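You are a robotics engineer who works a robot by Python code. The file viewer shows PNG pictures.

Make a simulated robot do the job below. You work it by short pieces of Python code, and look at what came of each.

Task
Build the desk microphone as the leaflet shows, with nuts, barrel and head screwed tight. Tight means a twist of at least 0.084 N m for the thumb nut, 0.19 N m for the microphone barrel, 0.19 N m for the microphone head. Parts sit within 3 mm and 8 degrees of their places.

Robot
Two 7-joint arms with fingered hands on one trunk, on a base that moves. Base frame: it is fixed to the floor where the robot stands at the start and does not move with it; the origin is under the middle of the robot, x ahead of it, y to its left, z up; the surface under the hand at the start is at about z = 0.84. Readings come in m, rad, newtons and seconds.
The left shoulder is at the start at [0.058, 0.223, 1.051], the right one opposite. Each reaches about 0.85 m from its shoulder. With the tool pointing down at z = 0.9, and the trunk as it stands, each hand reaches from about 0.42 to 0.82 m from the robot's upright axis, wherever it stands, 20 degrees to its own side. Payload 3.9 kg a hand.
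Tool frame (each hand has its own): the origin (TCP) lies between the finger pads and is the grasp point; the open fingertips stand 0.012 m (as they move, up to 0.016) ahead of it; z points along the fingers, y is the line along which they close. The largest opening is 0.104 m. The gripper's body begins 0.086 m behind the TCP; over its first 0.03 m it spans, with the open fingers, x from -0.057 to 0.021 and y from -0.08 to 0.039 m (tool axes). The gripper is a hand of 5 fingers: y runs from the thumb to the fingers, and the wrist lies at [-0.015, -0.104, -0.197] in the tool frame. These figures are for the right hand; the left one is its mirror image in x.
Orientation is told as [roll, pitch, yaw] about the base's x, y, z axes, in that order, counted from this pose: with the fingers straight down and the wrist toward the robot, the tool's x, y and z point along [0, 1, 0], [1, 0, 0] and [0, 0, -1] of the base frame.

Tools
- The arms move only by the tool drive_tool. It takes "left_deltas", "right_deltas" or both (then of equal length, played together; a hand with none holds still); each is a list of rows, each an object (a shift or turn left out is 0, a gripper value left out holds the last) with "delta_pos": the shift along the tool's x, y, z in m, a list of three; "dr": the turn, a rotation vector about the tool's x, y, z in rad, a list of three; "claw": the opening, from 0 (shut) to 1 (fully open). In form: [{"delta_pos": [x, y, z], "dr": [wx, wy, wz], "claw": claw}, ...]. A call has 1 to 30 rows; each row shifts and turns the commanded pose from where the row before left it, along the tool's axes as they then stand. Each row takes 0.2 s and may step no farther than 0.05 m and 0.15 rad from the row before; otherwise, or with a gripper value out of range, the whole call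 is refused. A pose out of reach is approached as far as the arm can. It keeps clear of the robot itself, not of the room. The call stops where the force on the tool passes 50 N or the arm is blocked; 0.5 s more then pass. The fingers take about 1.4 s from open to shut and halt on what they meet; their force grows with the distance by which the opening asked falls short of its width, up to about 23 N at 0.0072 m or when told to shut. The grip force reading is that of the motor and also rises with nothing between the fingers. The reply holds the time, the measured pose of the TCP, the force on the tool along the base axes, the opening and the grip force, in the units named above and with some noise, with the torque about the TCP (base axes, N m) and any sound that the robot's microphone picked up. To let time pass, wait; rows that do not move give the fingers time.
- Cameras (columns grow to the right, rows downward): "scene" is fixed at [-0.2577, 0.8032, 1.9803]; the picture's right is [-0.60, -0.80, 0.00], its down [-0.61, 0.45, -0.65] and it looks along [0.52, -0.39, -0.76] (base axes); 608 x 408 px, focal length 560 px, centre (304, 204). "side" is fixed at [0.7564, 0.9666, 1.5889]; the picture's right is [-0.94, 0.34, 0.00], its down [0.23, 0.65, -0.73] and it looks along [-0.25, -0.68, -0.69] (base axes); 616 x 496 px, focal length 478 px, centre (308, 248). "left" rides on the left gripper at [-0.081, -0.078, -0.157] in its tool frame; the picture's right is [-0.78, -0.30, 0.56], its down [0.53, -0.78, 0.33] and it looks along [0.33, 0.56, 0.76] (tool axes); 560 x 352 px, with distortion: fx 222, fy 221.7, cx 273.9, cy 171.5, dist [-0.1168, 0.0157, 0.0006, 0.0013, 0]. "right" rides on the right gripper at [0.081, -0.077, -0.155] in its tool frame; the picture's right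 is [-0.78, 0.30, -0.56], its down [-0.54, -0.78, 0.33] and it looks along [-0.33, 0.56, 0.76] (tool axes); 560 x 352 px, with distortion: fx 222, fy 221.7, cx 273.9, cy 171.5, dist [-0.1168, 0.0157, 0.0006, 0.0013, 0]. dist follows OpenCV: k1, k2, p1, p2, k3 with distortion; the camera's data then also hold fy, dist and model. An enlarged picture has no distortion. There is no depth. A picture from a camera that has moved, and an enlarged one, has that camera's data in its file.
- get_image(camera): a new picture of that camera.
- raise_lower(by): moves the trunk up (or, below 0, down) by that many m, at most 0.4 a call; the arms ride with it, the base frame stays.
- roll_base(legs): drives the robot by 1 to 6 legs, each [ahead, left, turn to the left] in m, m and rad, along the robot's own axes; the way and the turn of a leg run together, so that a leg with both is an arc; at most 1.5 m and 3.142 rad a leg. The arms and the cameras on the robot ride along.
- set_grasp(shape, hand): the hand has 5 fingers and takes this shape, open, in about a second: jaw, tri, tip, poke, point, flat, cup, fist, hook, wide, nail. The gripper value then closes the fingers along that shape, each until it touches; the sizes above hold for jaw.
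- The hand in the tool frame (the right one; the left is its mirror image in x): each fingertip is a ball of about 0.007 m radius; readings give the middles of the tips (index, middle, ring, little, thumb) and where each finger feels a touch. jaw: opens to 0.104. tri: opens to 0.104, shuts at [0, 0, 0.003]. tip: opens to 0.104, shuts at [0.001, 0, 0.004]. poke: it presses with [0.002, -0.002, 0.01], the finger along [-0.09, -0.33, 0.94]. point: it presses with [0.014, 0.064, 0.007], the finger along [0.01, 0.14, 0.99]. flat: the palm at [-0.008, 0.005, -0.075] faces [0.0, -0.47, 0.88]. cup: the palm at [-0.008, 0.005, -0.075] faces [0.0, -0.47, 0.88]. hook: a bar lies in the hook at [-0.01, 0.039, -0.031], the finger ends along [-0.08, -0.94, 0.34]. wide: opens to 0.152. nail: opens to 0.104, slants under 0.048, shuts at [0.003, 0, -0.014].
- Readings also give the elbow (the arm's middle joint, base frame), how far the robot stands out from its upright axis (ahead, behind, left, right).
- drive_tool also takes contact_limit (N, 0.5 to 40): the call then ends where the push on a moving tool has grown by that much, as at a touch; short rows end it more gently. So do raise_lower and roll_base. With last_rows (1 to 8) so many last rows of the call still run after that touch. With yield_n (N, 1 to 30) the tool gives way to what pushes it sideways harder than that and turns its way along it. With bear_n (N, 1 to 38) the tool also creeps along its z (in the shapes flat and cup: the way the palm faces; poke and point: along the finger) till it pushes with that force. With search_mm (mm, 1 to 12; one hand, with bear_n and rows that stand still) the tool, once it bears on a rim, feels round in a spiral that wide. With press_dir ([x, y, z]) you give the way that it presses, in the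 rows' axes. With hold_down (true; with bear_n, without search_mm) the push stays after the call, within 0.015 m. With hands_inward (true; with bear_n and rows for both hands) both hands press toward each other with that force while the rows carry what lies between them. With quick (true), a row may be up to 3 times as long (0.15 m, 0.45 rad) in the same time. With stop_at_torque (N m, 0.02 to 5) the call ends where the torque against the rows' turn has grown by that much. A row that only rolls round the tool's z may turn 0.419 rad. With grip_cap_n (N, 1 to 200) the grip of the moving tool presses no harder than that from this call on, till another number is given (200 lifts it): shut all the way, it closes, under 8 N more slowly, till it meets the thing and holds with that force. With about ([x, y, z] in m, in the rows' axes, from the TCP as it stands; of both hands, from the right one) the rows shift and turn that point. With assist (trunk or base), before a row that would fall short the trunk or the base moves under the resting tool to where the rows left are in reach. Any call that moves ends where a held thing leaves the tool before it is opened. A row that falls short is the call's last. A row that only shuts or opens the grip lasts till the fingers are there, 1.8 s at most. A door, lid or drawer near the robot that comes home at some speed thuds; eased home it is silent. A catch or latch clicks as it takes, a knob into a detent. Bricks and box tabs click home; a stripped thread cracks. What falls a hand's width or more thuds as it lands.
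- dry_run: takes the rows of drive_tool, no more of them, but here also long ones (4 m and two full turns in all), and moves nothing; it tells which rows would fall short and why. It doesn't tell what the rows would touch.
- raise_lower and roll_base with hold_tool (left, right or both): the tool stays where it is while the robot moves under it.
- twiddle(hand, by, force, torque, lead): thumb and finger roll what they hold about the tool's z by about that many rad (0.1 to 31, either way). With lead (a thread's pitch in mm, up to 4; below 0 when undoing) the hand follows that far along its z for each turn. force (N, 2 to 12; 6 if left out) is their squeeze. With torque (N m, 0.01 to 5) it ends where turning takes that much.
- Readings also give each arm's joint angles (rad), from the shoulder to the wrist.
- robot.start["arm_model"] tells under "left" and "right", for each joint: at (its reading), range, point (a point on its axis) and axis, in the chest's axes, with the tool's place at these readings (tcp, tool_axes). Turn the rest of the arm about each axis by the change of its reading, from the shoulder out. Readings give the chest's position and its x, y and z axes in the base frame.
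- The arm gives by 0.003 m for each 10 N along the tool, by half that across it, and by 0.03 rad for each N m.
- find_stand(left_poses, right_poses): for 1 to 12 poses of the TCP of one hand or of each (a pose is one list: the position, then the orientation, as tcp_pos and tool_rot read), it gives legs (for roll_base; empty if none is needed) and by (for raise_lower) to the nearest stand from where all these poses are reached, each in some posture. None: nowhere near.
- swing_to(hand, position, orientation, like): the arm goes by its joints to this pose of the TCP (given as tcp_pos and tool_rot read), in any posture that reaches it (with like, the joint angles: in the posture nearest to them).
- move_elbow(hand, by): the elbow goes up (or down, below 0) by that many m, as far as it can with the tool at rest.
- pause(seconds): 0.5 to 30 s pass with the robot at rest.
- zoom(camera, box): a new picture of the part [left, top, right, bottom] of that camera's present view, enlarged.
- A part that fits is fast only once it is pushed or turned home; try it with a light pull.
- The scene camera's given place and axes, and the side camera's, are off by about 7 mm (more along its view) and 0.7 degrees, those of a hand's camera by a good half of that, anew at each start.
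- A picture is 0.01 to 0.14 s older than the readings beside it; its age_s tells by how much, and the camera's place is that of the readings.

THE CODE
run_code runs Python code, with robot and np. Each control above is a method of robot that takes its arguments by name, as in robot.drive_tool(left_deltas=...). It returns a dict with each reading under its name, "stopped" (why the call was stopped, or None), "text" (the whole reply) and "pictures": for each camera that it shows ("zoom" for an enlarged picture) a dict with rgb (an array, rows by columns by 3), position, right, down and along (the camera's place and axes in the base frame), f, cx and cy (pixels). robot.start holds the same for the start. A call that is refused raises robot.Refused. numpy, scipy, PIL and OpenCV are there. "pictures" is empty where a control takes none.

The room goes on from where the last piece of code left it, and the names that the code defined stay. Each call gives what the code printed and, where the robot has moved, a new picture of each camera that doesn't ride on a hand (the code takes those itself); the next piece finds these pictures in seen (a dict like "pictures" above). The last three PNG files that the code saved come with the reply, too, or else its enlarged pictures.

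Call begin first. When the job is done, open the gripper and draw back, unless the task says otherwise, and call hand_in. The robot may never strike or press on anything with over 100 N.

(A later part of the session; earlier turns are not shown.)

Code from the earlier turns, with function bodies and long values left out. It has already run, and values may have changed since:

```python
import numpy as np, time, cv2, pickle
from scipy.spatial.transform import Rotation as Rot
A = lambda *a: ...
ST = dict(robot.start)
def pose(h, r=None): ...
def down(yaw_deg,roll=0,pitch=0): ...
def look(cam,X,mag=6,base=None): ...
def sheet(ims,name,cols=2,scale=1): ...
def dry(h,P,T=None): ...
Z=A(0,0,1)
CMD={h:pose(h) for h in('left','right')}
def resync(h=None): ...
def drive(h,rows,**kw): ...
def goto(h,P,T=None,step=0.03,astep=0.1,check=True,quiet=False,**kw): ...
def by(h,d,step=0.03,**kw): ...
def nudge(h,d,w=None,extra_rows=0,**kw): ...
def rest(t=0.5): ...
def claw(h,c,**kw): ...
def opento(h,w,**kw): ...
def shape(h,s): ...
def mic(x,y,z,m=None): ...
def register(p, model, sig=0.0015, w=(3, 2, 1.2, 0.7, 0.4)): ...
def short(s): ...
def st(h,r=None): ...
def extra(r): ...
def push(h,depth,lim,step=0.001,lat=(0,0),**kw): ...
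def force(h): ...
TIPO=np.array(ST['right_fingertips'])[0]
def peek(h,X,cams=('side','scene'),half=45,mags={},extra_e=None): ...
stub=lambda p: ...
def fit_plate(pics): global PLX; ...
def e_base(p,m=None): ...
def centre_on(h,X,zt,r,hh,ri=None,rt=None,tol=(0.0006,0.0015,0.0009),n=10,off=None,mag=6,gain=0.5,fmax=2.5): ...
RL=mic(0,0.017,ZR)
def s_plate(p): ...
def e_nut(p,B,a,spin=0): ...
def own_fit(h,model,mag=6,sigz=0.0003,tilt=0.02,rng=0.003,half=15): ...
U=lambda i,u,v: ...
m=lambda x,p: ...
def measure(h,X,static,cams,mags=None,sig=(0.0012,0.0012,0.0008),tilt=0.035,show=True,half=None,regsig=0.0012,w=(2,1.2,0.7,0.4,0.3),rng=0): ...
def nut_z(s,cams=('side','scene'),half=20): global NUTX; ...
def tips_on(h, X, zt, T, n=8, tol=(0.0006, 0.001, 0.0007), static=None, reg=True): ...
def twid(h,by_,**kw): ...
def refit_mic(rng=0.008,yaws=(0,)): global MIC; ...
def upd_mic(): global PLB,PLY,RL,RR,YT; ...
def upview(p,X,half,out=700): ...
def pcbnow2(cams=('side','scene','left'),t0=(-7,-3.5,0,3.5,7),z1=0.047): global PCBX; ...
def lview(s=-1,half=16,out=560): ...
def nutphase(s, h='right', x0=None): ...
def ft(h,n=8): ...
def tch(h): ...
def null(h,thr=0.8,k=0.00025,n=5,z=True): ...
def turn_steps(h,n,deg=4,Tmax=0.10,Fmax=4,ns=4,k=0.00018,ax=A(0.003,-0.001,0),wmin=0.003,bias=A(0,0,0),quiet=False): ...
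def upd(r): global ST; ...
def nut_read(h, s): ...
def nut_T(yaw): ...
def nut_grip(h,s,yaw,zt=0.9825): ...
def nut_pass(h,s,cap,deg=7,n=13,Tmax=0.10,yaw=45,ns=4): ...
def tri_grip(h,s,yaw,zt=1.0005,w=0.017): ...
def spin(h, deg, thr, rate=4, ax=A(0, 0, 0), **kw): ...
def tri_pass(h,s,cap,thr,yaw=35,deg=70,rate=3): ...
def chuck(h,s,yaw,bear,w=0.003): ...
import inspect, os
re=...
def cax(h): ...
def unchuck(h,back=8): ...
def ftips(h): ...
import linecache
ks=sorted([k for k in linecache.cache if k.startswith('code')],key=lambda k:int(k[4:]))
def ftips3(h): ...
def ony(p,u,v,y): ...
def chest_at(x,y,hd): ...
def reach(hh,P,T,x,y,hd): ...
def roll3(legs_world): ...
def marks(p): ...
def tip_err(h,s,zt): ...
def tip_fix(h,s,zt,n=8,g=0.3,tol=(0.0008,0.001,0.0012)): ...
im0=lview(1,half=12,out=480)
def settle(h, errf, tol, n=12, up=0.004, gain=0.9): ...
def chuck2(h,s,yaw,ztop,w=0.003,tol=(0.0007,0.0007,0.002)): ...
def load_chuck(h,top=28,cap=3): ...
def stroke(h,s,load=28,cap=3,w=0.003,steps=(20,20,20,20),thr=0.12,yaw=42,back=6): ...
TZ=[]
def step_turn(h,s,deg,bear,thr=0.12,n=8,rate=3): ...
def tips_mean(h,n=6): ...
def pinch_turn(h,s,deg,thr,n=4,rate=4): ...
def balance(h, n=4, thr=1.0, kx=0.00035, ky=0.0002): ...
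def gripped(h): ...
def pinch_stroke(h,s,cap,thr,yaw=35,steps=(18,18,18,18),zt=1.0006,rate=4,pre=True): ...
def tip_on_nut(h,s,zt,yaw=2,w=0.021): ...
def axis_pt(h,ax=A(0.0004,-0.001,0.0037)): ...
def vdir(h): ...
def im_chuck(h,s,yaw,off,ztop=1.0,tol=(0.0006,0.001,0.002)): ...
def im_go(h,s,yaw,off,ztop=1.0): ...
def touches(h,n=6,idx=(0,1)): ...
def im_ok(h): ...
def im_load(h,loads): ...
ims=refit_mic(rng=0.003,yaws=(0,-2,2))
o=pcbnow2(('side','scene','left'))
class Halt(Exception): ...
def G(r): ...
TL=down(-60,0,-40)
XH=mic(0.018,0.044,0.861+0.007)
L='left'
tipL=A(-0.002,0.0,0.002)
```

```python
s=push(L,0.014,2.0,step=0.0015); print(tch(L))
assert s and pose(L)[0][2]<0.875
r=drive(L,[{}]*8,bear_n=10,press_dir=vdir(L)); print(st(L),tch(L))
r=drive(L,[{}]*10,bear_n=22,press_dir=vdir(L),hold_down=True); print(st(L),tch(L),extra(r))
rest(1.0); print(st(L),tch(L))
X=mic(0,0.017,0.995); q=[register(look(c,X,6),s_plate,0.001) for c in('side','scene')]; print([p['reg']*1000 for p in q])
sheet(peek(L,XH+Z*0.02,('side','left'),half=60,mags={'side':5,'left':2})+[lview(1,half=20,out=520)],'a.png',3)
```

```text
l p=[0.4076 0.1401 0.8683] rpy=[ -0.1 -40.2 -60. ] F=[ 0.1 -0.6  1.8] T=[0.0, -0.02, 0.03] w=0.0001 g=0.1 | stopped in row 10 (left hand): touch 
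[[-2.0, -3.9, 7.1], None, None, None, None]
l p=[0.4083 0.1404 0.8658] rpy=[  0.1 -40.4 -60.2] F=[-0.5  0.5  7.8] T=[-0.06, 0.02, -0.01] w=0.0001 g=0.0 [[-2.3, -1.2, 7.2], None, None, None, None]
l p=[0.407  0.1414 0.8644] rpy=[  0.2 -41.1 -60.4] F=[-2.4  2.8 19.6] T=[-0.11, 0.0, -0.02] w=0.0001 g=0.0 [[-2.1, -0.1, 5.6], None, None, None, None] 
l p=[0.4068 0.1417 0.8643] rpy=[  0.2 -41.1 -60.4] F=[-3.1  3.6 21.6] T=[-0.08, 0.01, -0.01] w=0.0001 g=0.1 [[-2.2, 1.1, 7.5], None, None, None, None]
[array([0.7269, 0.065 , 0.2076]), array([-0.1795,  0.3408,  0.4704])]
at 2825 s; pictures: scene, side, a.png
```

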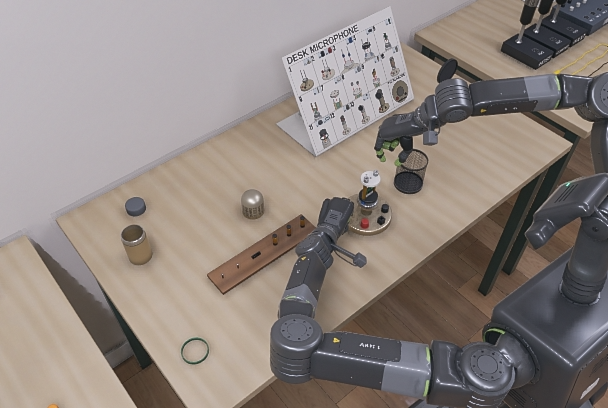

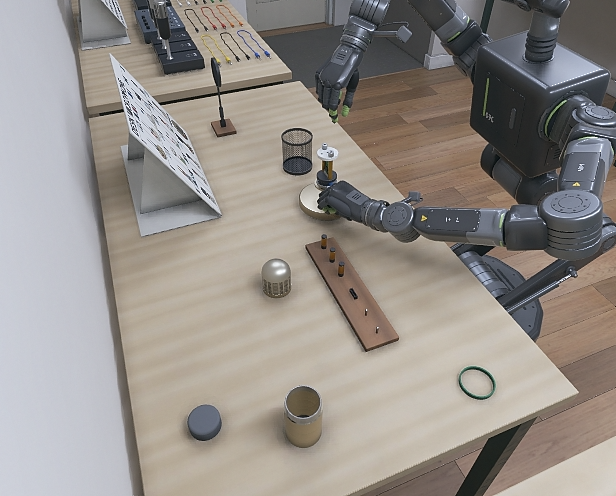

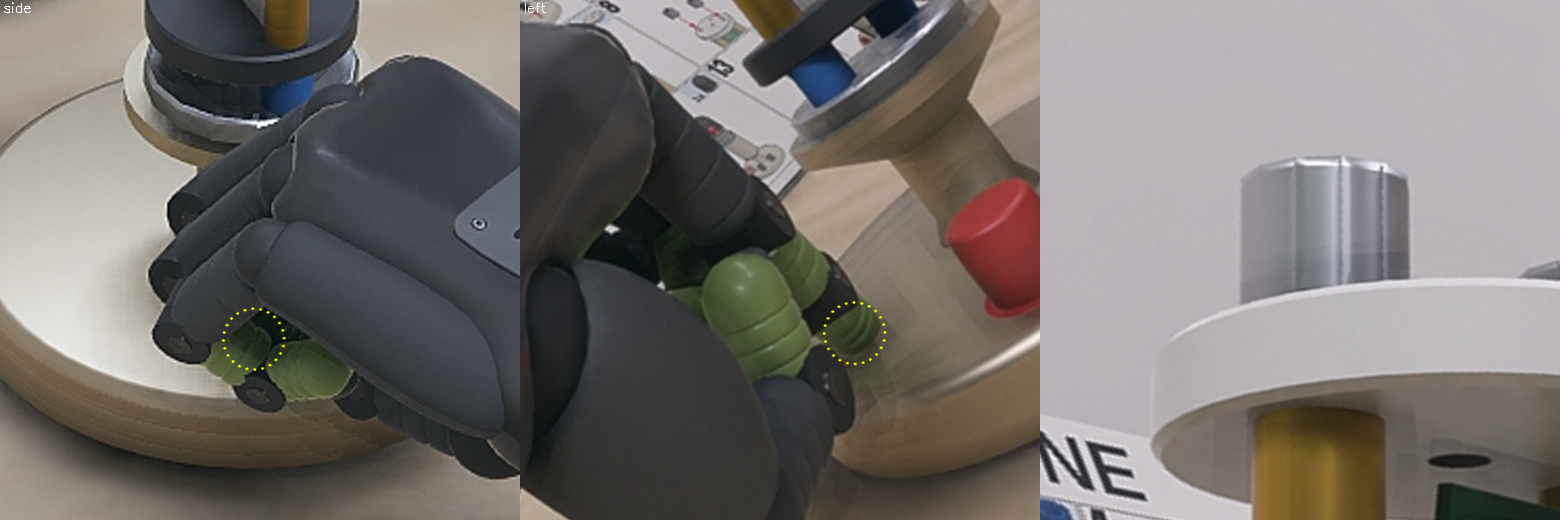

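```python
h='right'
def pinch_stroke(h,s,cap,thr,yaw=45,steps=(20,20,20,20),zt=1.0006,rate=4,pre=True):
    if pre and not tip_on_nut(h,s,zt,yaw=yaw,w=0.02): raise Halt('not centred')
    claw(h,0,grip_cap_n=4); rest(); null(h,thr=0.8,n=2)
    claw(h,0,grip_cap_n=cap); rest(); f=pose(h)[1].T@force(h); print(' firm',f.round(1),st(h),tch(h),ftips(h))
    ims=[lview(s,half=20,out=420)]; r=None
    if gripped(h) and abs(f[0])<5:
      for d in steps:
        r,im=pinch_turn(h,s,d,thr,rate=rate); ims.append(im); t=ftips(h); f=pose(h)[1].T@force(h)
        if r['stopped'] or t[0]-t[3]>8 or not gripped(h): break
        if np.linalg.norm(f[:2])>6: print(' side force',f); break
    claw(h,0,grip_cap_n=3); opento(h,0.021); rest(); print(' released',st(h),'| left F',force('left').round(1))
    sheet(ims,'a.png',3); return r
r=pinch_stroke(h,1,12,0.11)
```

```text
settled [[2.5, -0.3, 0.4], [0.8, -0.6, 0.1], [-0.8, 0.5, -0.9], [0.5, 1.3, 0.6], [-0.6, -0.3, -0.2]]
 firm [ 2.8 -2.2 -0.1] r p=[0.3911 0.1143 1.0012] rpy=[ 0.1  0.2 44.9] F=[-3.5  0.4  0.1] T=[0.0, 0.01, -0.03] w=0.0045 g=12.3 [[1.2, 1.3, 3.3], None, None, None, [-1.3, -9.1, 2.7]] [  3.6   4.1   3.    0.  -13.3   3.2]
spin thr 0.11: turned 19.7 r p=[0.3922 0.1132 1.0014] rpy=[ 0.3 -0.1 25.2] F=[-4.1  4.2  0.5] T=[0.06, -0.04, 0.03] w=0.004 g=11.9 
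   F [-1.8  6.4  3.3] Tz -0.026 [[1.2, 1.8, 4.8], None, None, None, [1.8, -3.2, 6.4]] [ 2.2  3.5  3.4  7.1 -3.1  0.3] None
 released r p=[0.3914 0.1177 1.0037] rpy=[ 0.6 -0.6 25.2] F=[-0.1  0.   0. ] T=[-0.03, 0.05, 0.0] w=0.019 g=0.1 | left F [-2.6  2.9 21.6]
at 2849 s; pictures: scene, side, a.png
```

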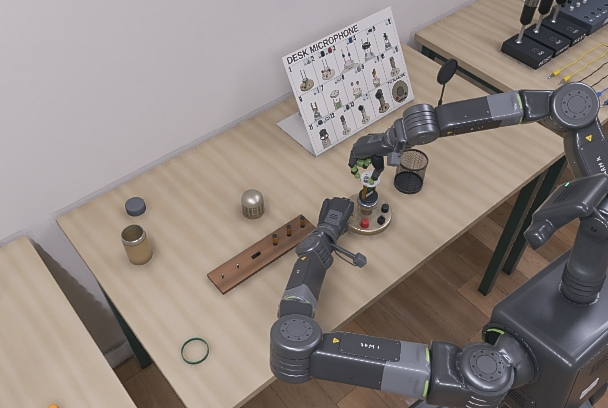

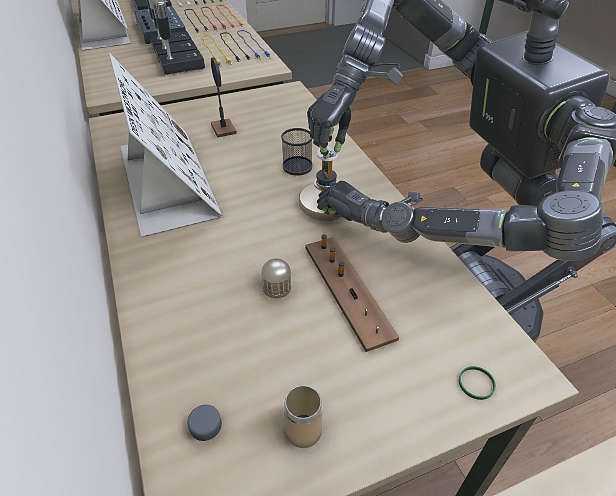

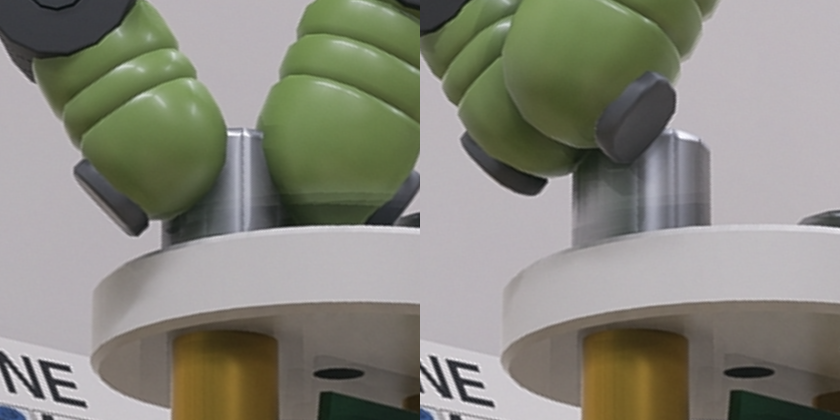

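```python
def nut_centre(h,s,yaw,zt=1.0004,w=0.02,off=A(0.0003,-0.0005,0.0037),tol=(0.0006,0.0011,0.0008)):
    T=down(yaw); X=mic(0,0.017*s,0); resync(h); opento(h,w); zc=zt-0.0037
    if pose(h)[0][2]>1.008: G(goto(h,A(X[0],X[1],1.012)-T@off,T,step=0.008,astep=0.12,quiet=True))
    elif Rot.from_matrix(T.T@pose(h)[1]).magnitude()>0.1: G(by(h,A(0,0,0.003),0.003,quiet=True,contact_limit=3)); G(goto(h,A(X[0],X[1],zc+0.003)-T@off,T,astep=0.1,quiet=True))
    goto(h,A(X[0],X[1],zc+0.001)-T@off,T,step=0.002,quiet=True,contact_limit=2); keep={}
    def errf():
        if np.linalg.norm(force(h))>3: print(st(h),tch(h)); raise Halt('force')
        Xn,ph,q,im=nut_read(h,s); keep.update(im=im,ph=ph,q=q,X=Xn)
        if q<0.25: sheet([im],'a.png'); raise Halt('nut not found')
        P,Tm=pose(h); return A(Xn[0],Xn[1],zc)-(P+Tm@off)
    ok=settle(h,errf,tol,n=20,gain=0.7); print(' nut seen - model',((keep['X']-X)[:2]*1000).round(1),'phase',keep['ph'],keep['q']); return ok,keep['im']
G(by(h,A(0,0,0.012),0.003,quiet=True,contact_limit=3))
ok,im=nut_centre(h,1,40); assert ok
claw(h,0,grip_cap_n=4); rest(); t=touches(h,6,(0,4)); print(st(h),t*1000,ftips(h))
sheet([im,lview(1,half=20,out=420)]+peek(h,RL,('right','side'),half=22,mags={'right':6}),'a.png',2)
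```

```text
settled [[-0.8, 1.3, 1.0], [1.0, -1.4, -0.7], [0.7, 0.5, 0.6], [0.2, -1.0, 0.3]]
 nut seen - model [-0.6  0. ] phase 14.3 0.69
r p=[0.3922 0.1121 0.9994] rpy=[ 0.1  0.2 39.9] F=[0.2 1.4 0.1] T=[-0.01, 0.0, -0.02] w=0.0067 g=3.2 [[ 0.8167  5.0833  3.75  ]
 [-0.85   -7.85    2.0333]] [  2.2   6.3   4.3   1.  -11.4   2. ]
at 2864 s; pictures: scene, side, a.png
```

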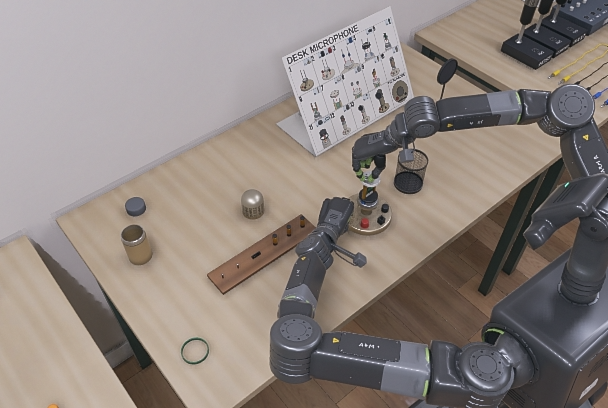

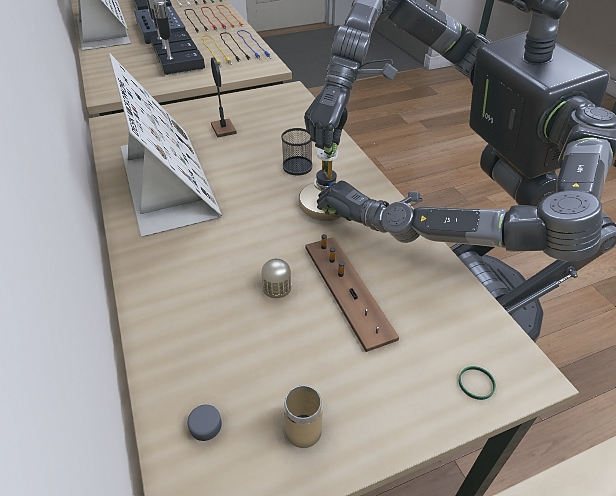

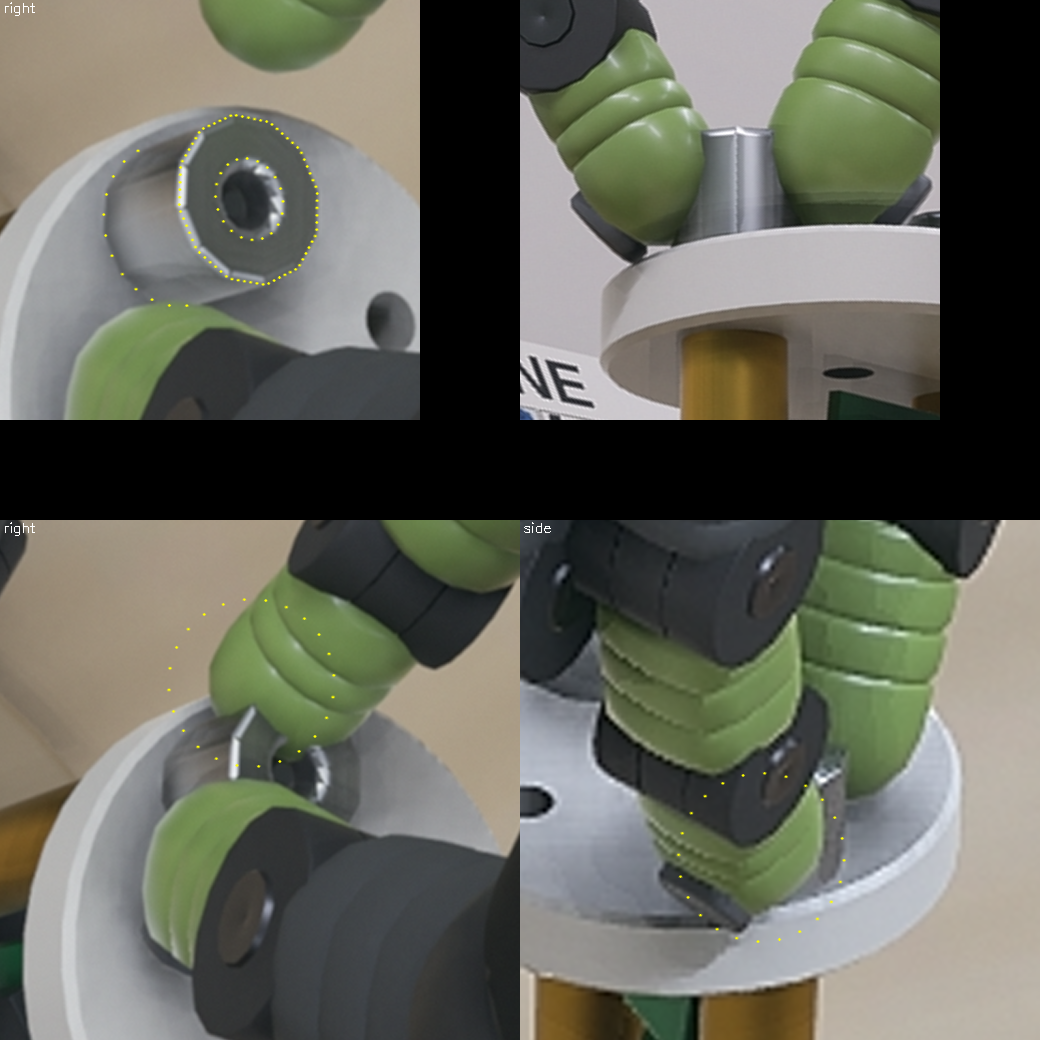

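```python
opento(h,0.02); rest()
OFFP=A(0.0010,-0.0005,0.0037)
ok,im=nut_centre(h,1,25,off=OFFP); assert ok
im0=lview(1,half=20,out=420)
r=twid(h,1.5,force=10,torque=0.11); print(r['text'][-900:]); print(st('left'))
sheet([im0,lview(1,half=20,out=420)]+peek(h,RL,('right','side'),half=22,mags={'right':6}),'a.png',2)
```

```text
NOT settled [[1.6, -0.5, 1.2], [-1.1, -0.6, 0.1], [0.0, 1.8, -0.6], [1.4, 0.1, 0.6], [-3.1, 1.2, 1.6], [1.0, 0.1, 0.6], [0.1, 1.6, -0.4], [1.5, -1.6, 0.5], [-0.7, -1.3, -1.0], [-1.1, -0.8, 0.5], [-0.9, -0.3, 0.5], [-0.5, 1.4, -0.7], [2.7, 0.3, -1.1], [0.9, -2.3, -0.3], [-1.4, 1.8, -0.7], [-1.1, -0.8, 1.2], [1.5, 0.6, -0.4], [0.0, -1.7, 0.7], [-0.2, 2.5, -0.4], [-0.9, -0.4, -0.4]]
 nut seen - model [ 0.7 -0.4] phase 16.3 0.71
Traceback (most recent call last):
  File "code292", line 3, in <module>
    ok,im=nut_centre(h,1,25,off=OFFP); assert ok
                                              ^^
AssertionError
at 2899 s; pictures: scene, side, 5637_zoom.png, 5641_zoom.png, 5645_zoom.png
```

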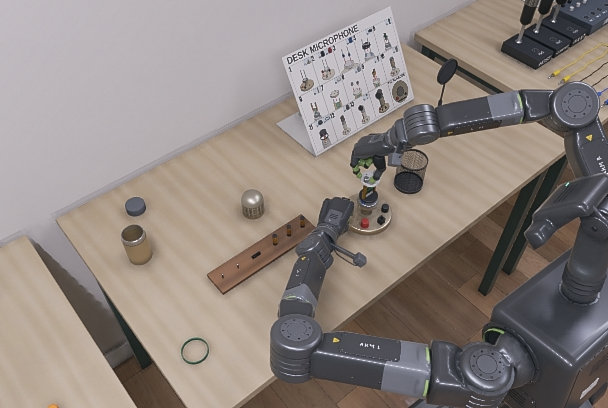

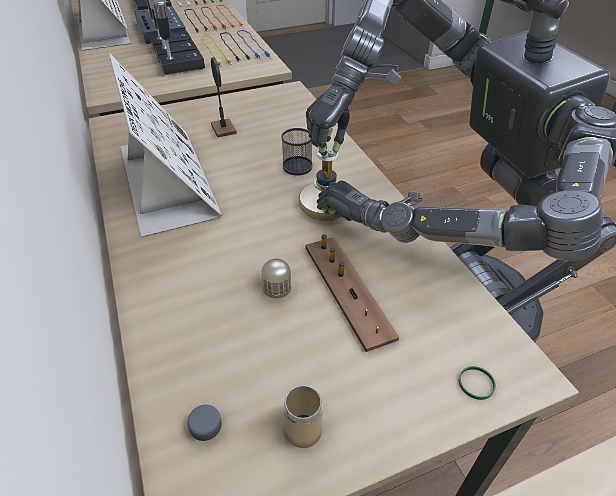

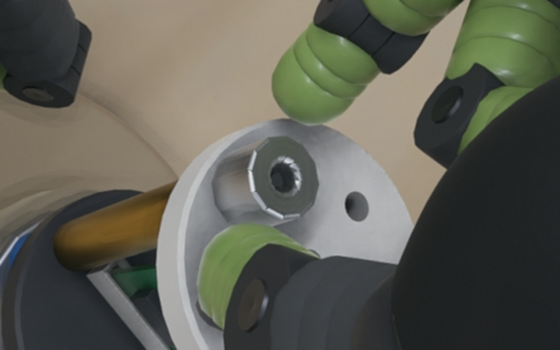

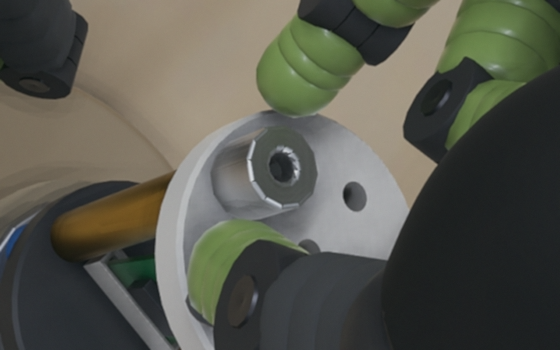

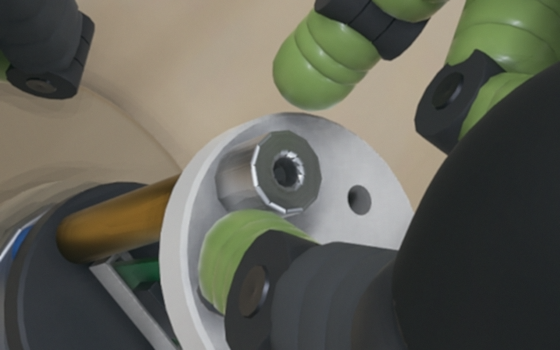

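```python
def settle(h,errf,tol,n=30,up=0.004,gain=0.8):
    log=[]
    for k in range(max(n,30)):
        rest(); e=errf(); et=pose(h)[1].T@e; log.append((et*1000).round(1).tolist())
        if (np.abs(et)<tol).all(): print(' settled',len(log),log[-3:]); return True
        if np.linalg.norm(e)>0.008: break
        P,T=CMD[h]; g=0.7 if (k==0 or np.linalg.norm(e)>0.004) else max(0.15,1/(k+2))
        rows=[A(0,0,up)+e*g,A(0,0,-up*0.5),A(0,0,-up*0.5)]
        drive(h,[{'delta_pos':(T.T@d).tolist()} for d in rows]); CMD[h]=(P+e*g,T)
    print(' NOT settled',log); return False
ok,im=nut_centre(h,1,25,off=OFFP); assert ok
im0=lview(1,half=20,out=420)
r=twid(h,1.5,force=10,torque=0.11); print(r['text'][-700:]); print(st('left'))
sheet([im0,lview(1,half=20,out=420)]+peek(h,RL,('right','side'),half=22,mags={'right':6}),'a.png',2)
```

```text
settled 9 [[-0.8, -0.1, 1.1], [0.1, 1.5, 1.2], [-0.1, -0.4, 0.0]]
 nut seen - model [0.6 0.2] phase 12.4 0.7
dt 33.9 r p=[0.4056 0.1056 1.0024] rpy=[-0.5 -0.3 30.1] F=[-0.2 -0.5 -1.1] T=[-0.03, -0.02, 0.02] w=0.0311 g=0.0 STOP=it turns too hard, or the strokes slip, at about 0.00 N m
   fingers rolled: 1.169 | strokes: 2
rip_width: 0.0311
right_finger_force: 0.0
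right_shape: tip
right_fingertips: [[0.0004, 0.0227, 0.0039], [-0.0089, -0.0042, -0.0465], [-0.0253, -0.0069, -0.0546], [-0.0361, -0.0081, -0.0618], [0.0008, -0.0214, 0.0037]]
right_joint angles: [1.969, 0.279, -1.443, 1.375, -1.749, 1.255, -2.548]
right_elbow: [0.1694, -0.2104, 1.1299]
trunk travel left (down, up): [-0.176, 0.216]
robot x, y, heading: [-0.1887, 0.0892, -0.027]
stands out: [0.647, 0.424, 0.526, 0.362]
chest position: [-0.1731, 0.0889, 1.0578]
chest axes: [[0.9859, -0.0254, -0.1655], [0.0256, 0.9997, -0.0008], [0.1655, -0.0035, 0.9862]]
fingers rolled: 1.169
strokes: 2
stopped: it turns too hard, or the strokes slip, at about 0.00 N m
l p=[0.4082 0.1403 0.8648] rpy=[  0.3 -41.1 -60.3] F=[-1.9  0.8 21.6] T=[-0.09, -0.02, 0.01] w=0.0001 g=0.0 STOP=it turns too hard, or the strokes slip, at about 0.00 N m
at 2946 s; pictures: scene, side, a.png
```

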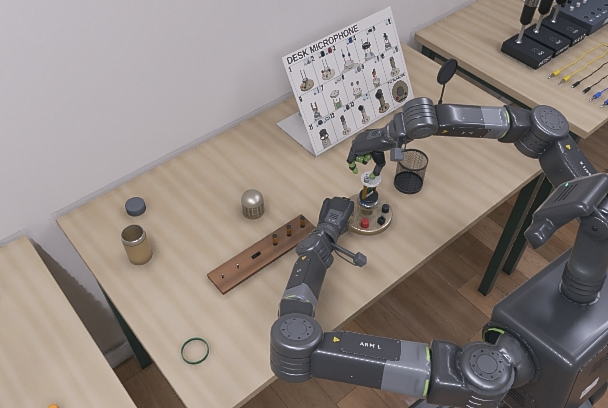

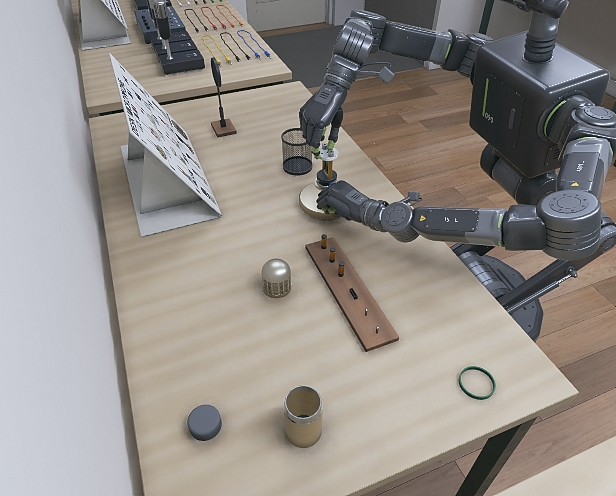

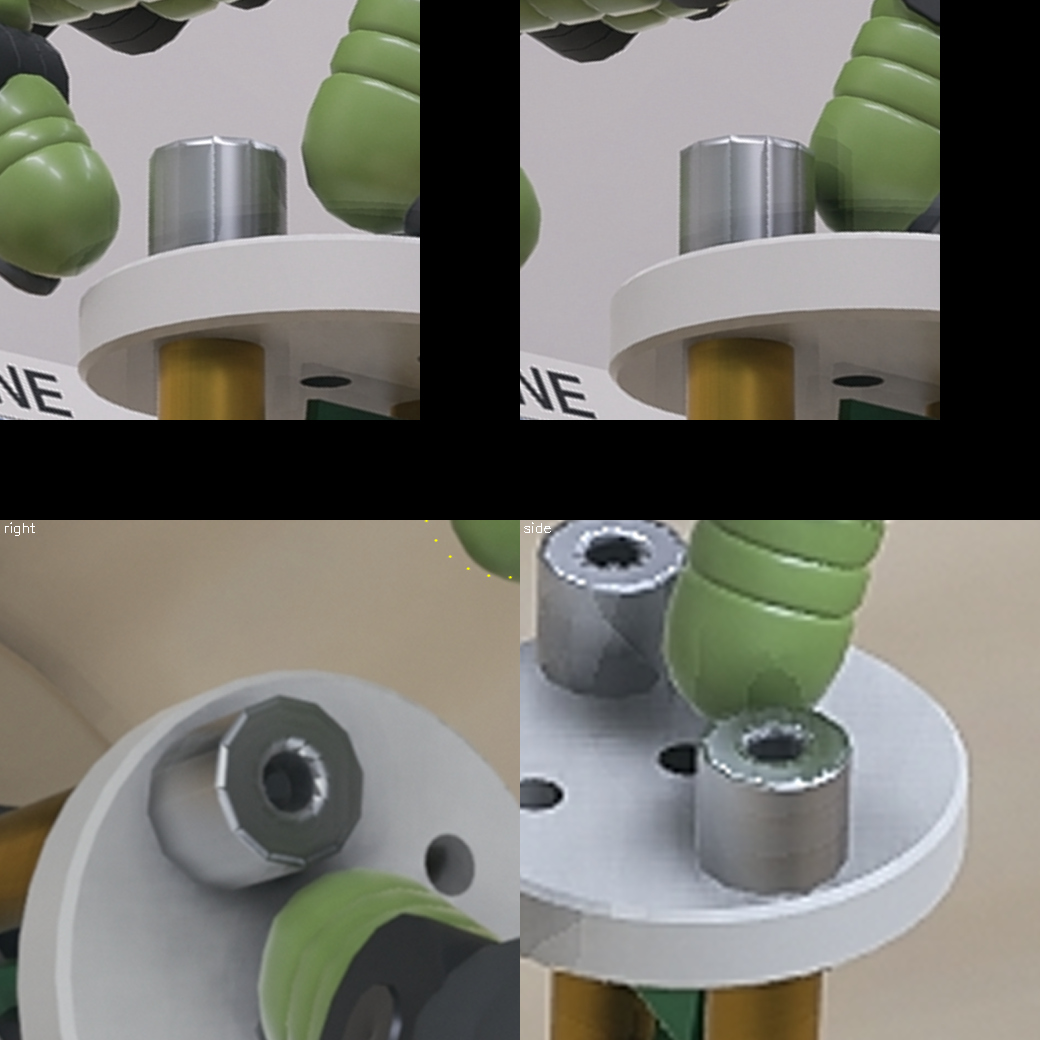

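```python
resync(h); G(by(h,A(0,0,0.03),0.005,quiet=True,contact_limit=3))
shape(h,'poke'); rest(); tp=tips_mean(h); print(tp*1000); OFFK=tp[0]; PIT=-32
X=mic(0,0.017,1.012)
for yw in (60,30,0,-20): print(yw,dry(h,X-down(yw,0,PIT)@OFFK,down(yw,0,PIT))['text'].split('\n')[0][:120])
G(goto(h,X+Z*0.02-down(55,0,PIT)@OFFK,down(55,0,PIT),step=0.01,quiet=True))
im_go(h,1,55,OFFK); t=touches(h,6,(0,)); print(t*1000, (pose(h)[1]@(t[0]-OFFK))*1000)
sheet([lview(1,half=20,out=520)]+peek(h,RL,('side','right','scene'),half=30,mags={'right':5}),'a.png',2)
```

```text
[[  1.5   0.2   2.7]
 [ -8.6  -3.1 -47.7]
 [-25.2  -7.8 -55.1]
 [-36.8  -8.8 -60.9]
 [  6.   -3.8 -41.5]]
60 right hand would fall short: row 6 (row 6: joint 7 at its end (1 is at the shoulder); short by 0.003 m and 0.105 rad; an
30 every row is in reach
0 every row is in reach
-20 every row is in reach
 settled 1 [[0.1, -1.3, 1.3]]
r p=[0.39   0.1075 1.0054] rpy=[ -0.3 -32.   55.2] F=[-0.7 -0.5  2.9] T=[0.04, 0.0, 0.01] w=0.0 g=0.1 [[2.6, 0.1, 7.9], None, None, None, None] [  1.5   1.2   3.2  -8.6  -3.1 -47.7   6.   -3.8 -41.5]
[[2.3    0.1667 7.9667]] [ 0.9424  2.7095 -4.4888]
at 2962 s; pictures: scene, side, a.png
```

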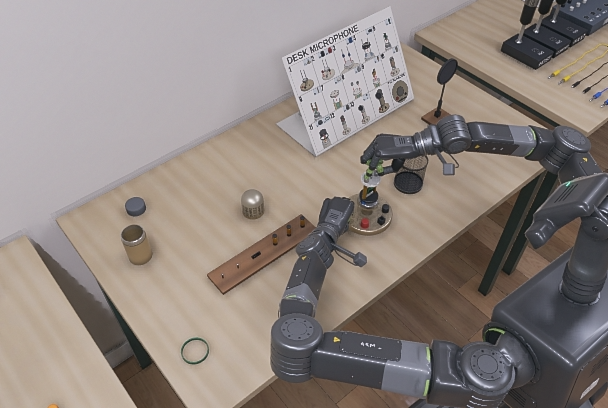

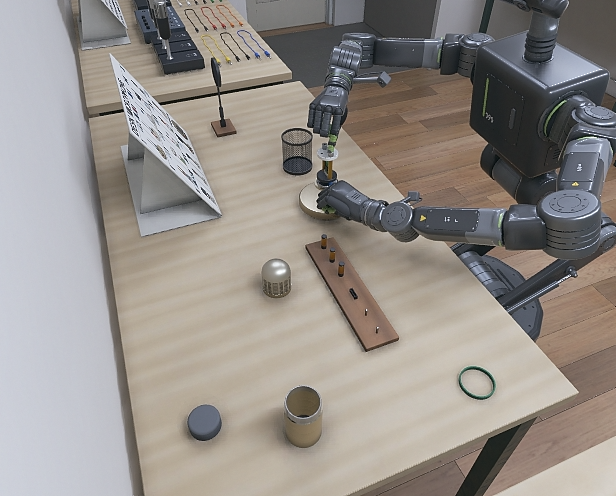

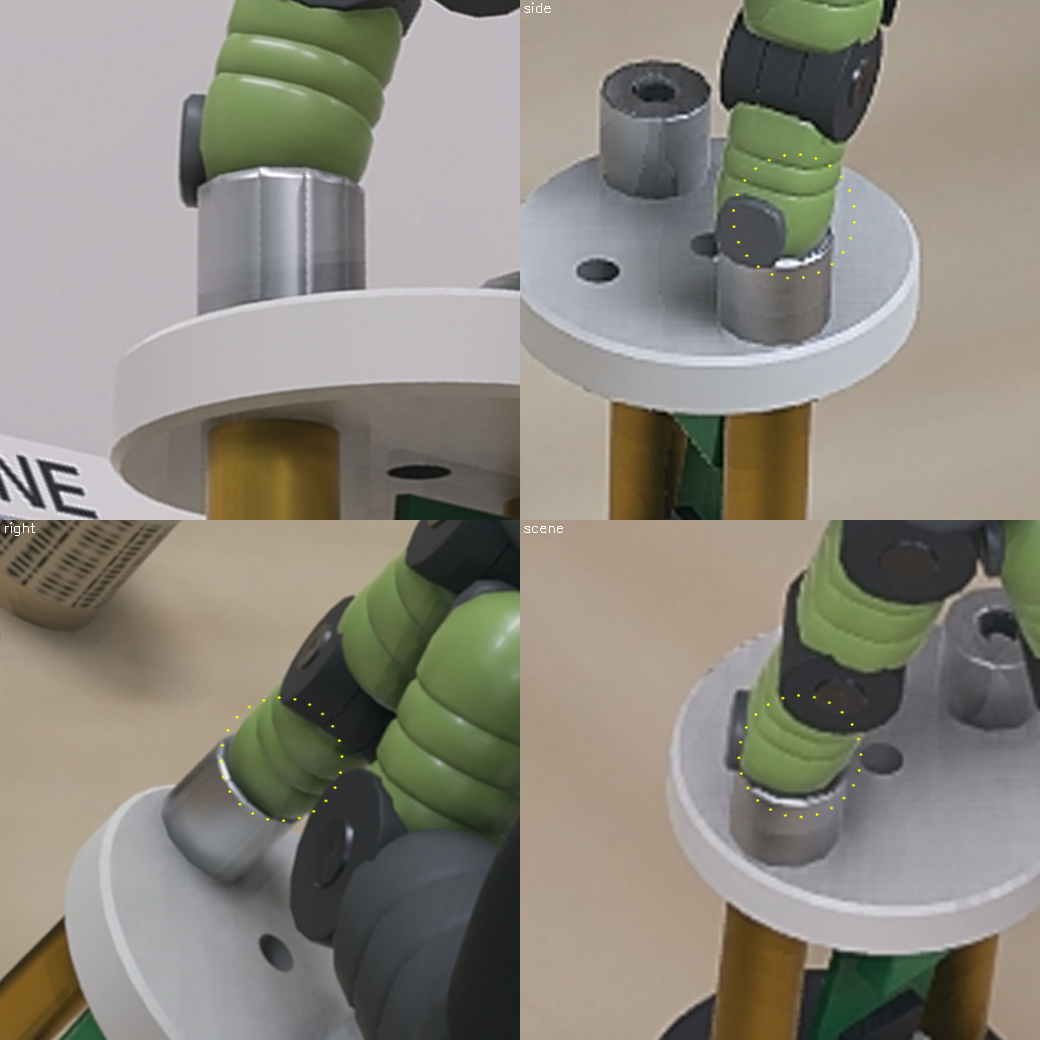

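```python
def tip0(h): return np.array(ST[h+'_fingertips'])[0]
def poke_load(h,loads):
    for b in loads:
        r=G(drive(h,[{}]*7,bear_n=b,press_dir=vdir(h))); P,T=pose(h); c=P+T@tip0(h); print(b,st(h),tch(h)[0],'tip',(c*1000).round(1))
        if c[2]<0.998: raise Halt('slid')
        if np.linalg.norm(force(h)[:2])>2.5: null(h,z=False,k=0.00018,thr=1.5,n=3)
def poke_turn(h,s,deg,bear,thr=0.12,n=8,rate=3):
    r=spin(h,deg,thr,rate=rate,ax=tip0(h),bear_n=bear,press_dir=vdir(h))
    F,Tq,sd=ft(h,n); P,T=pose(h); c=T@tip0(h); tz=(Tq-np.cross(c,F))[2]; TZ.append(tz); print('   F',F.round(1),'Tz',tz.round(3),tch(h)[0],'tip-nut',((P+c-mic(0,0.017*s,1.0))*1000).round(1),short(r['stopped']))
    return r,lview(s,half=16,out=420)
poke_load(h,(10,18,27,35))
ims=[lview(1,half=16,out=420)]
for d in (15,15):
    r,im=poke_turn(h,1,d,35); ims.append(im)
    if r['stopped']: break
sheet(ims,'a.png',3)
```

```text
10 r p=[0.3908 0.1052 1.0061] rpy=[ -0.4 -32.3  55.3] F=[-1.2 -1.6  8.6] T=[0.05, 0.0, 0.05] w=0.0 g=0.1 [1.9, 1.9, 8.0] tip [ 390.7  108.6 1004.5]
18 r p=[0.3905 0.1048 1.0056] rpy=[ -0.1 -33.3  55. ] F=[-1.7 -3.2 16.1] T=[0.09, 0.0, 0.0] w=0.0 g=0.1 [1.1, 3.3, 9.8] tip [ 390.5  108.2 1004.1]
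27 r p=[0.3902 0.1041 1.0043] rpy=[ -0.3 -33.9  55.2] F=[ 0.1 -3.  24. ] T=[0.16, -0.08, 0.0] w=0.0 g=0.0 [2.0, 4.3, 8.7] tip [ 390.7  108.5 1001.9]
35 r p=[0.3914 0.1049 0.9981] rpy=[ -0.5 -34.3  55.2] F=[ 2.4 -0.8 31.1] T=[0.12, 0.01, -0.01] w=0.0 g=0.1 [1.5, 3.1, 3.5] tip [391.2 107.9 996.8]
Traceback (most recent call last):
  File "code295", line 11, in <module>
    poke_load(h,(10,18,27,35))
    ~~~~~~~~~^^^^^^^^^^^^^^^^^
  File "code295", line 5, in poke_load
    if c[2]<0.998: raise Halt('slid')
                   ^^^^^^^^^^^^^^^^^^
Halt: slid
at 2973 s; pictures: scene, side
```

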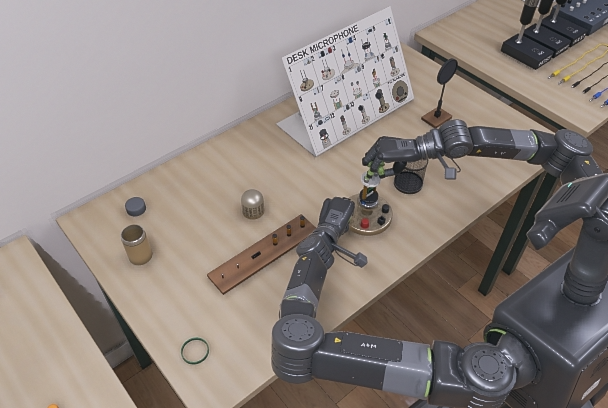

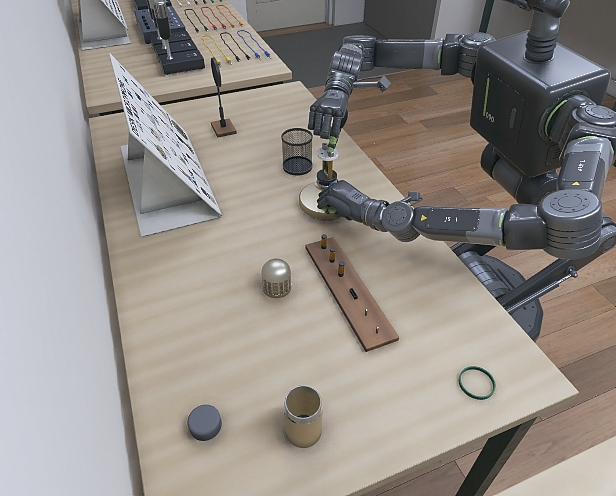

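```python
print(st(h),tch(h),tip0(h))
sheet([lview(1,half=20,out=520)]+peek(h,RL,('side','right','scene'),half=30,mags={'right':5}),'a.png',2)
```

```text
r p=[0.3914 0.1049 0.9981] rpy=[ -0.5 -34.3  55.2] F=[ 2.4 -0.8 31.1] T=[0.12, 0.01, -0.01] w=0.0 g=0.1 [[1.5, 3.1, 3.5], None, None, None, None] [0.0019 0.0012 0.0024]
at 2973 s; pictures: a.png
```

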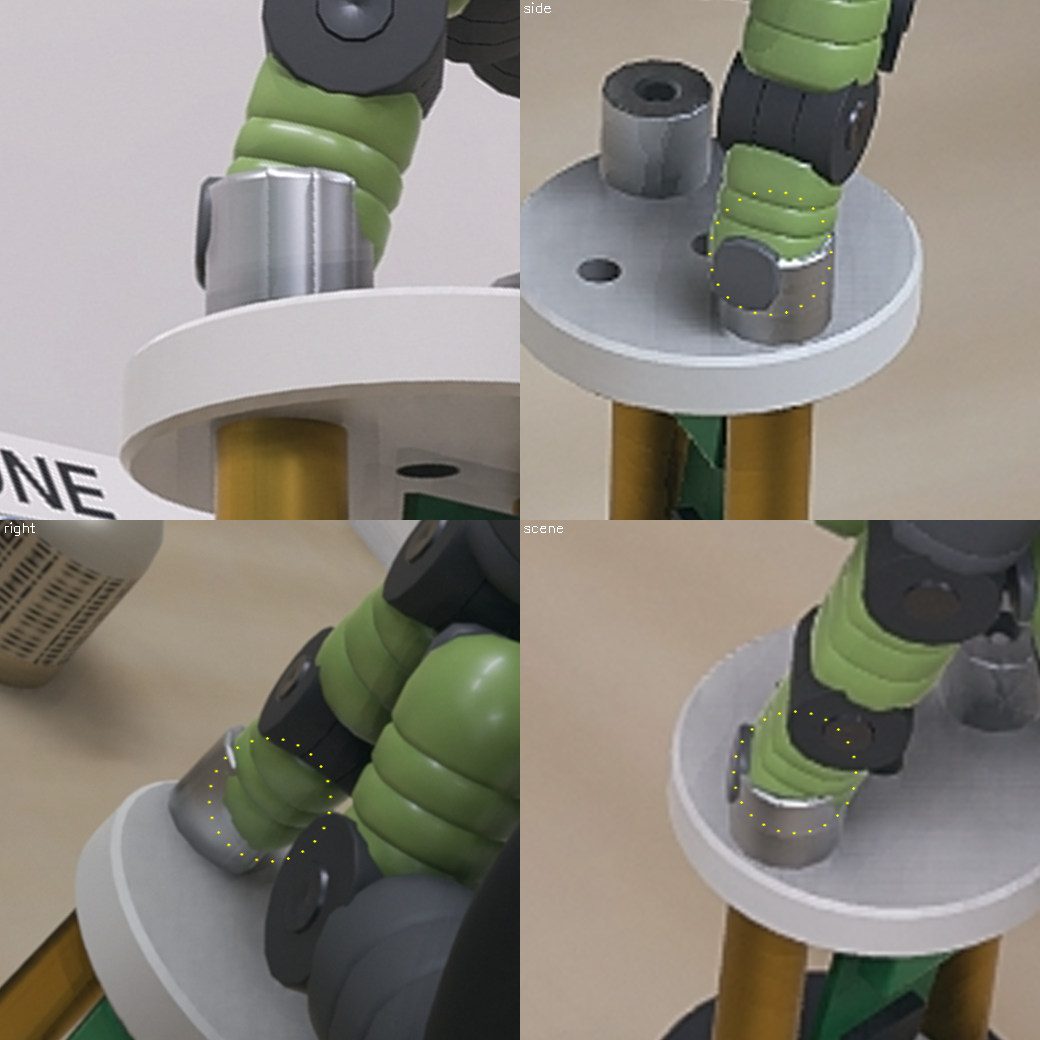

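```python
for k in range(30):
    F=force(h); P,T=pose(h); c=P+T@tip0(h)
    if c[2]>1.011: break
    if F[2]<-8: print('pull',F); break
    nudge(h,np.r_[np.clip(F[:2]*0.00012,-0.0005,0.0005),np.clip(F[2]*0.00012,0.001,0.002)],extra_rows=2); print(round(c[2]*1000,1),F.round(1),end=' | ')
print(); print(st(h),tch(h),st('left'))
sheet([lview(1,half=20,out=520)]+peek(h,RL,('side',),half=30),'a.png',2)
```

```text
996.8 [ 2.4 -0.8 31.1] | 995.9 [ 3.6  1.2 33.6] | 997.3 [ 2.8  1.9 30.3] | 996.2 [ 2.6  1.7 29. ] | 996.0 [ 1.9  1.4 26. ] | 996.7 [ 2.2  0.3 24.9] | 996.7 [ 0.1  1.7 20.9] | 996.7 [-0.9 -0.2 18.7] | 996.7 [ 0.6  1.3 16.8] | 996.7 [ 0.1  1.3 13.7] | 996.5 [-4.4 -0.9 10.1] | 997.2 [-6.6 -2.4  8.9] | 997.2 [-6.6 -4.1  8.1] | 996.3 [-7.  -2.7  7. ] | 996.3 [-7.6 -3.1  5.8] | 996.9 [-5.7 -2.4  4.4] | 997.0 [-5.1 -2.1  3.6] | 996.2 [-3.6 -1.9  1.9] | 996.3 [-2.8 -1.3  1.1] | 998.2 [-3.2  0.3 -0.7] | 999.5 [-2.3  0.3 -1.2] | 1002.5 [-1.  -0.7  1.2] | 1002.1 [-0.1  0.1  1.9] | 1002.6 [0.1 0.3 0.6] | 1004.8 [ 0.3 -0.   0.1] | 1004.5 [0.2 0.2 0.5] | 1005.9 [0.3 0.2 0.1] | 1006.5 [ 0.2  0.1 -0.1] | 1005.6 [-0. -0.  0.] | 1007.4 [ 0.3 -0.5  0.2] | 
r p=[0.3891 0.1031 1.0116] rpy=[  0.2 -32.   55. ] F=[ 0.2 -0.5 -0.1] T=[0.0, -0.02, 0.0] w=0.0 g=0.0 [None, None, None, None, None] l p=[0.4079 0.1403 0.8641] rpy=[  0.3 -41.3 -60.4] F=[-1.4  1.  23. ] T=[-0.11, -0.03, -0.01] w=0.0001 g=0.1
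at 3000 s; pictures: scene, side, a.png
```

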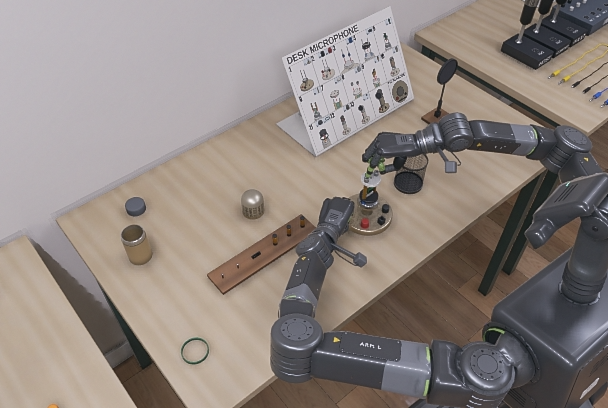

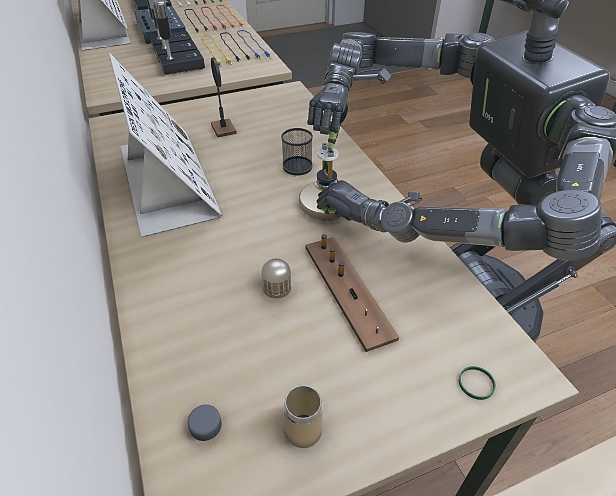

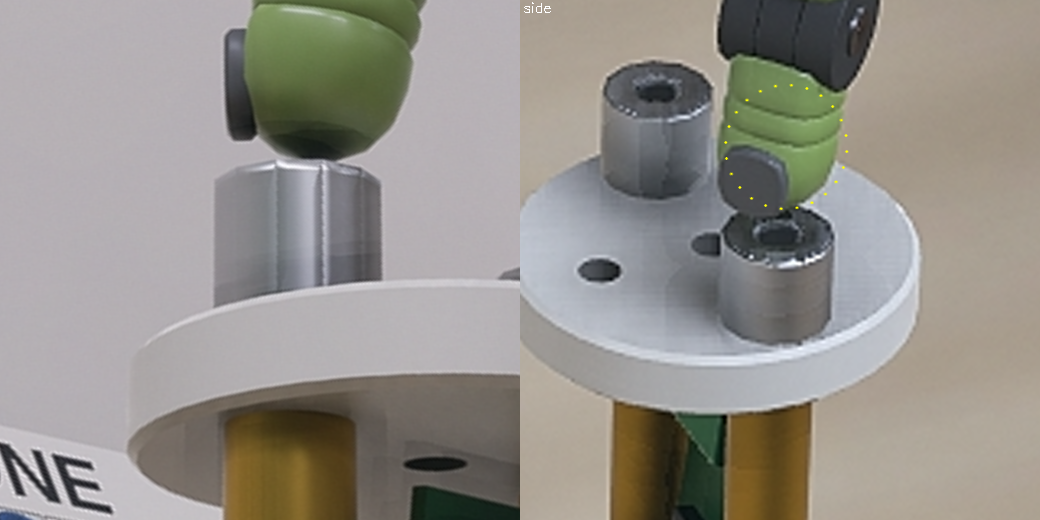

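```python
resync(h); G(by(h,A(0,0,0.025),0.005,quiet=True)); G(goto(h,mic(0,0.017,1.04),down(42),step=0.01,quiet=True)); shape(h,'tip'); opento(h,0.016)
def chuck3(h,s,yaw,w=0.0033,load=35,offy=-0.001):
    X=mic(0,0.017*s,0); T=down(yaw); off=A(0.0005,offy,0.0037); resync(h); zc=1.0115
    P=CMD[h][0]; G(goto(h,A(P[0],P[1],max(P[2],zc+0.006)),None,step=0.004,quiet=True))
    opento(h,0.016); G(goto(h,A(X[0],X[1],zc)-T@off,T,step=0.006,astep=0.12,quiet=True)); keep={}
    def errf():
        Xn,ph,q,im=nut_read(h,s); keep.update(im=im,ph=ph,q=q,X=Xn)
        if q<0.3: sheet([im],'a.png'); raise Halt('nut not found')
        P,Tm=pose(h); return A(Xn[0],Xn[1],zc)-(P+Tm@off)
    if not settle(h,errf,(0.0006,0.0007,0.002)): raise Halt('not centred')
    global NUTC; NUTC=keep['X'].copy()
    opento(h,w,grip_cap_n=20); rest(); print(' phase',keep['ph'],ftips(h))
    for b,n in ((5,12),(10,6),(20,7),(load,8)):
        G(drive(h,[{}]*n,bear_n=b)); print('  ',b,st(h),tch(h)[0],tch(h)[4],ftips(h))
        if pose(h)[0][2]<1.0025: raise Halt('slid')
    return keep['im']
def axis_turn(h,s,deg,bear,thr=0.12,n=6,rate=5,shift=0):
    P,T=CMD[h]; ax=T.T@(A(NUTC[0],NUTC[1],1.0)-P)+A(shift,0,0)
    r=spin(h,deg,thr,rate=rate,ax=ax,bear_n=bear)
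    F,Tq,sd=ft(h,n); P,T=pose(h); c=A(NUTC[0],NUTC[1],1.0)-P; tz=(Tq-np.cross(c,F))[2]; TZ.append(tz)
    print('   f',(T.T@F).round(1),'Tz',tz.round(3),'nut',(T.T@c*1000).round(1)[:2],tch(h)[0],tch(h)[4],ftips(h),short(r['stopped']))
    return r,lview(s,half=16,out=420)
im=chuck3(h,1,45)
ims=[lview(1,half=16,out=420)]
for d in (25,20,20,20):
    r,im=axis_turn(h,1,d,35); ims.append(im); t=ftips(h)
    if r['stopped'] or t[0]-t[3]>9 or np.linalg.norm(force(h)[:2])>11: break
sheet(ims,'a.png',3); print(st('left'))
```

```text
Traceback (most recent call last):
  File "code298", line 23, in <module>
    im=chuck3(h,1,45)
  File "code298", line 10, in chuck3
    if not settle(h,errf,(0.0006,0.0007,0.002)): raise Halt('not centred')
           ~~~~~~^^^^^^^^^^^^^^^^^^^^^^^^^^^^^^
  File "code293", line 4, in settle
    rest(); e=errf(); et=pose(h)[1].T@e; log.append((et*1000).round(1).tolist())
              ~~~~^^
  File "code298", line 8, in errf
    if q<0.3: sheet([im],'a.png'); raise Halt('nut not found')
                                   ^^^^^^^^^^^^^^^^^^^^^^^^^^^
Halt: nut not found
at 3033 s; pictures: scene, side, a.png
```

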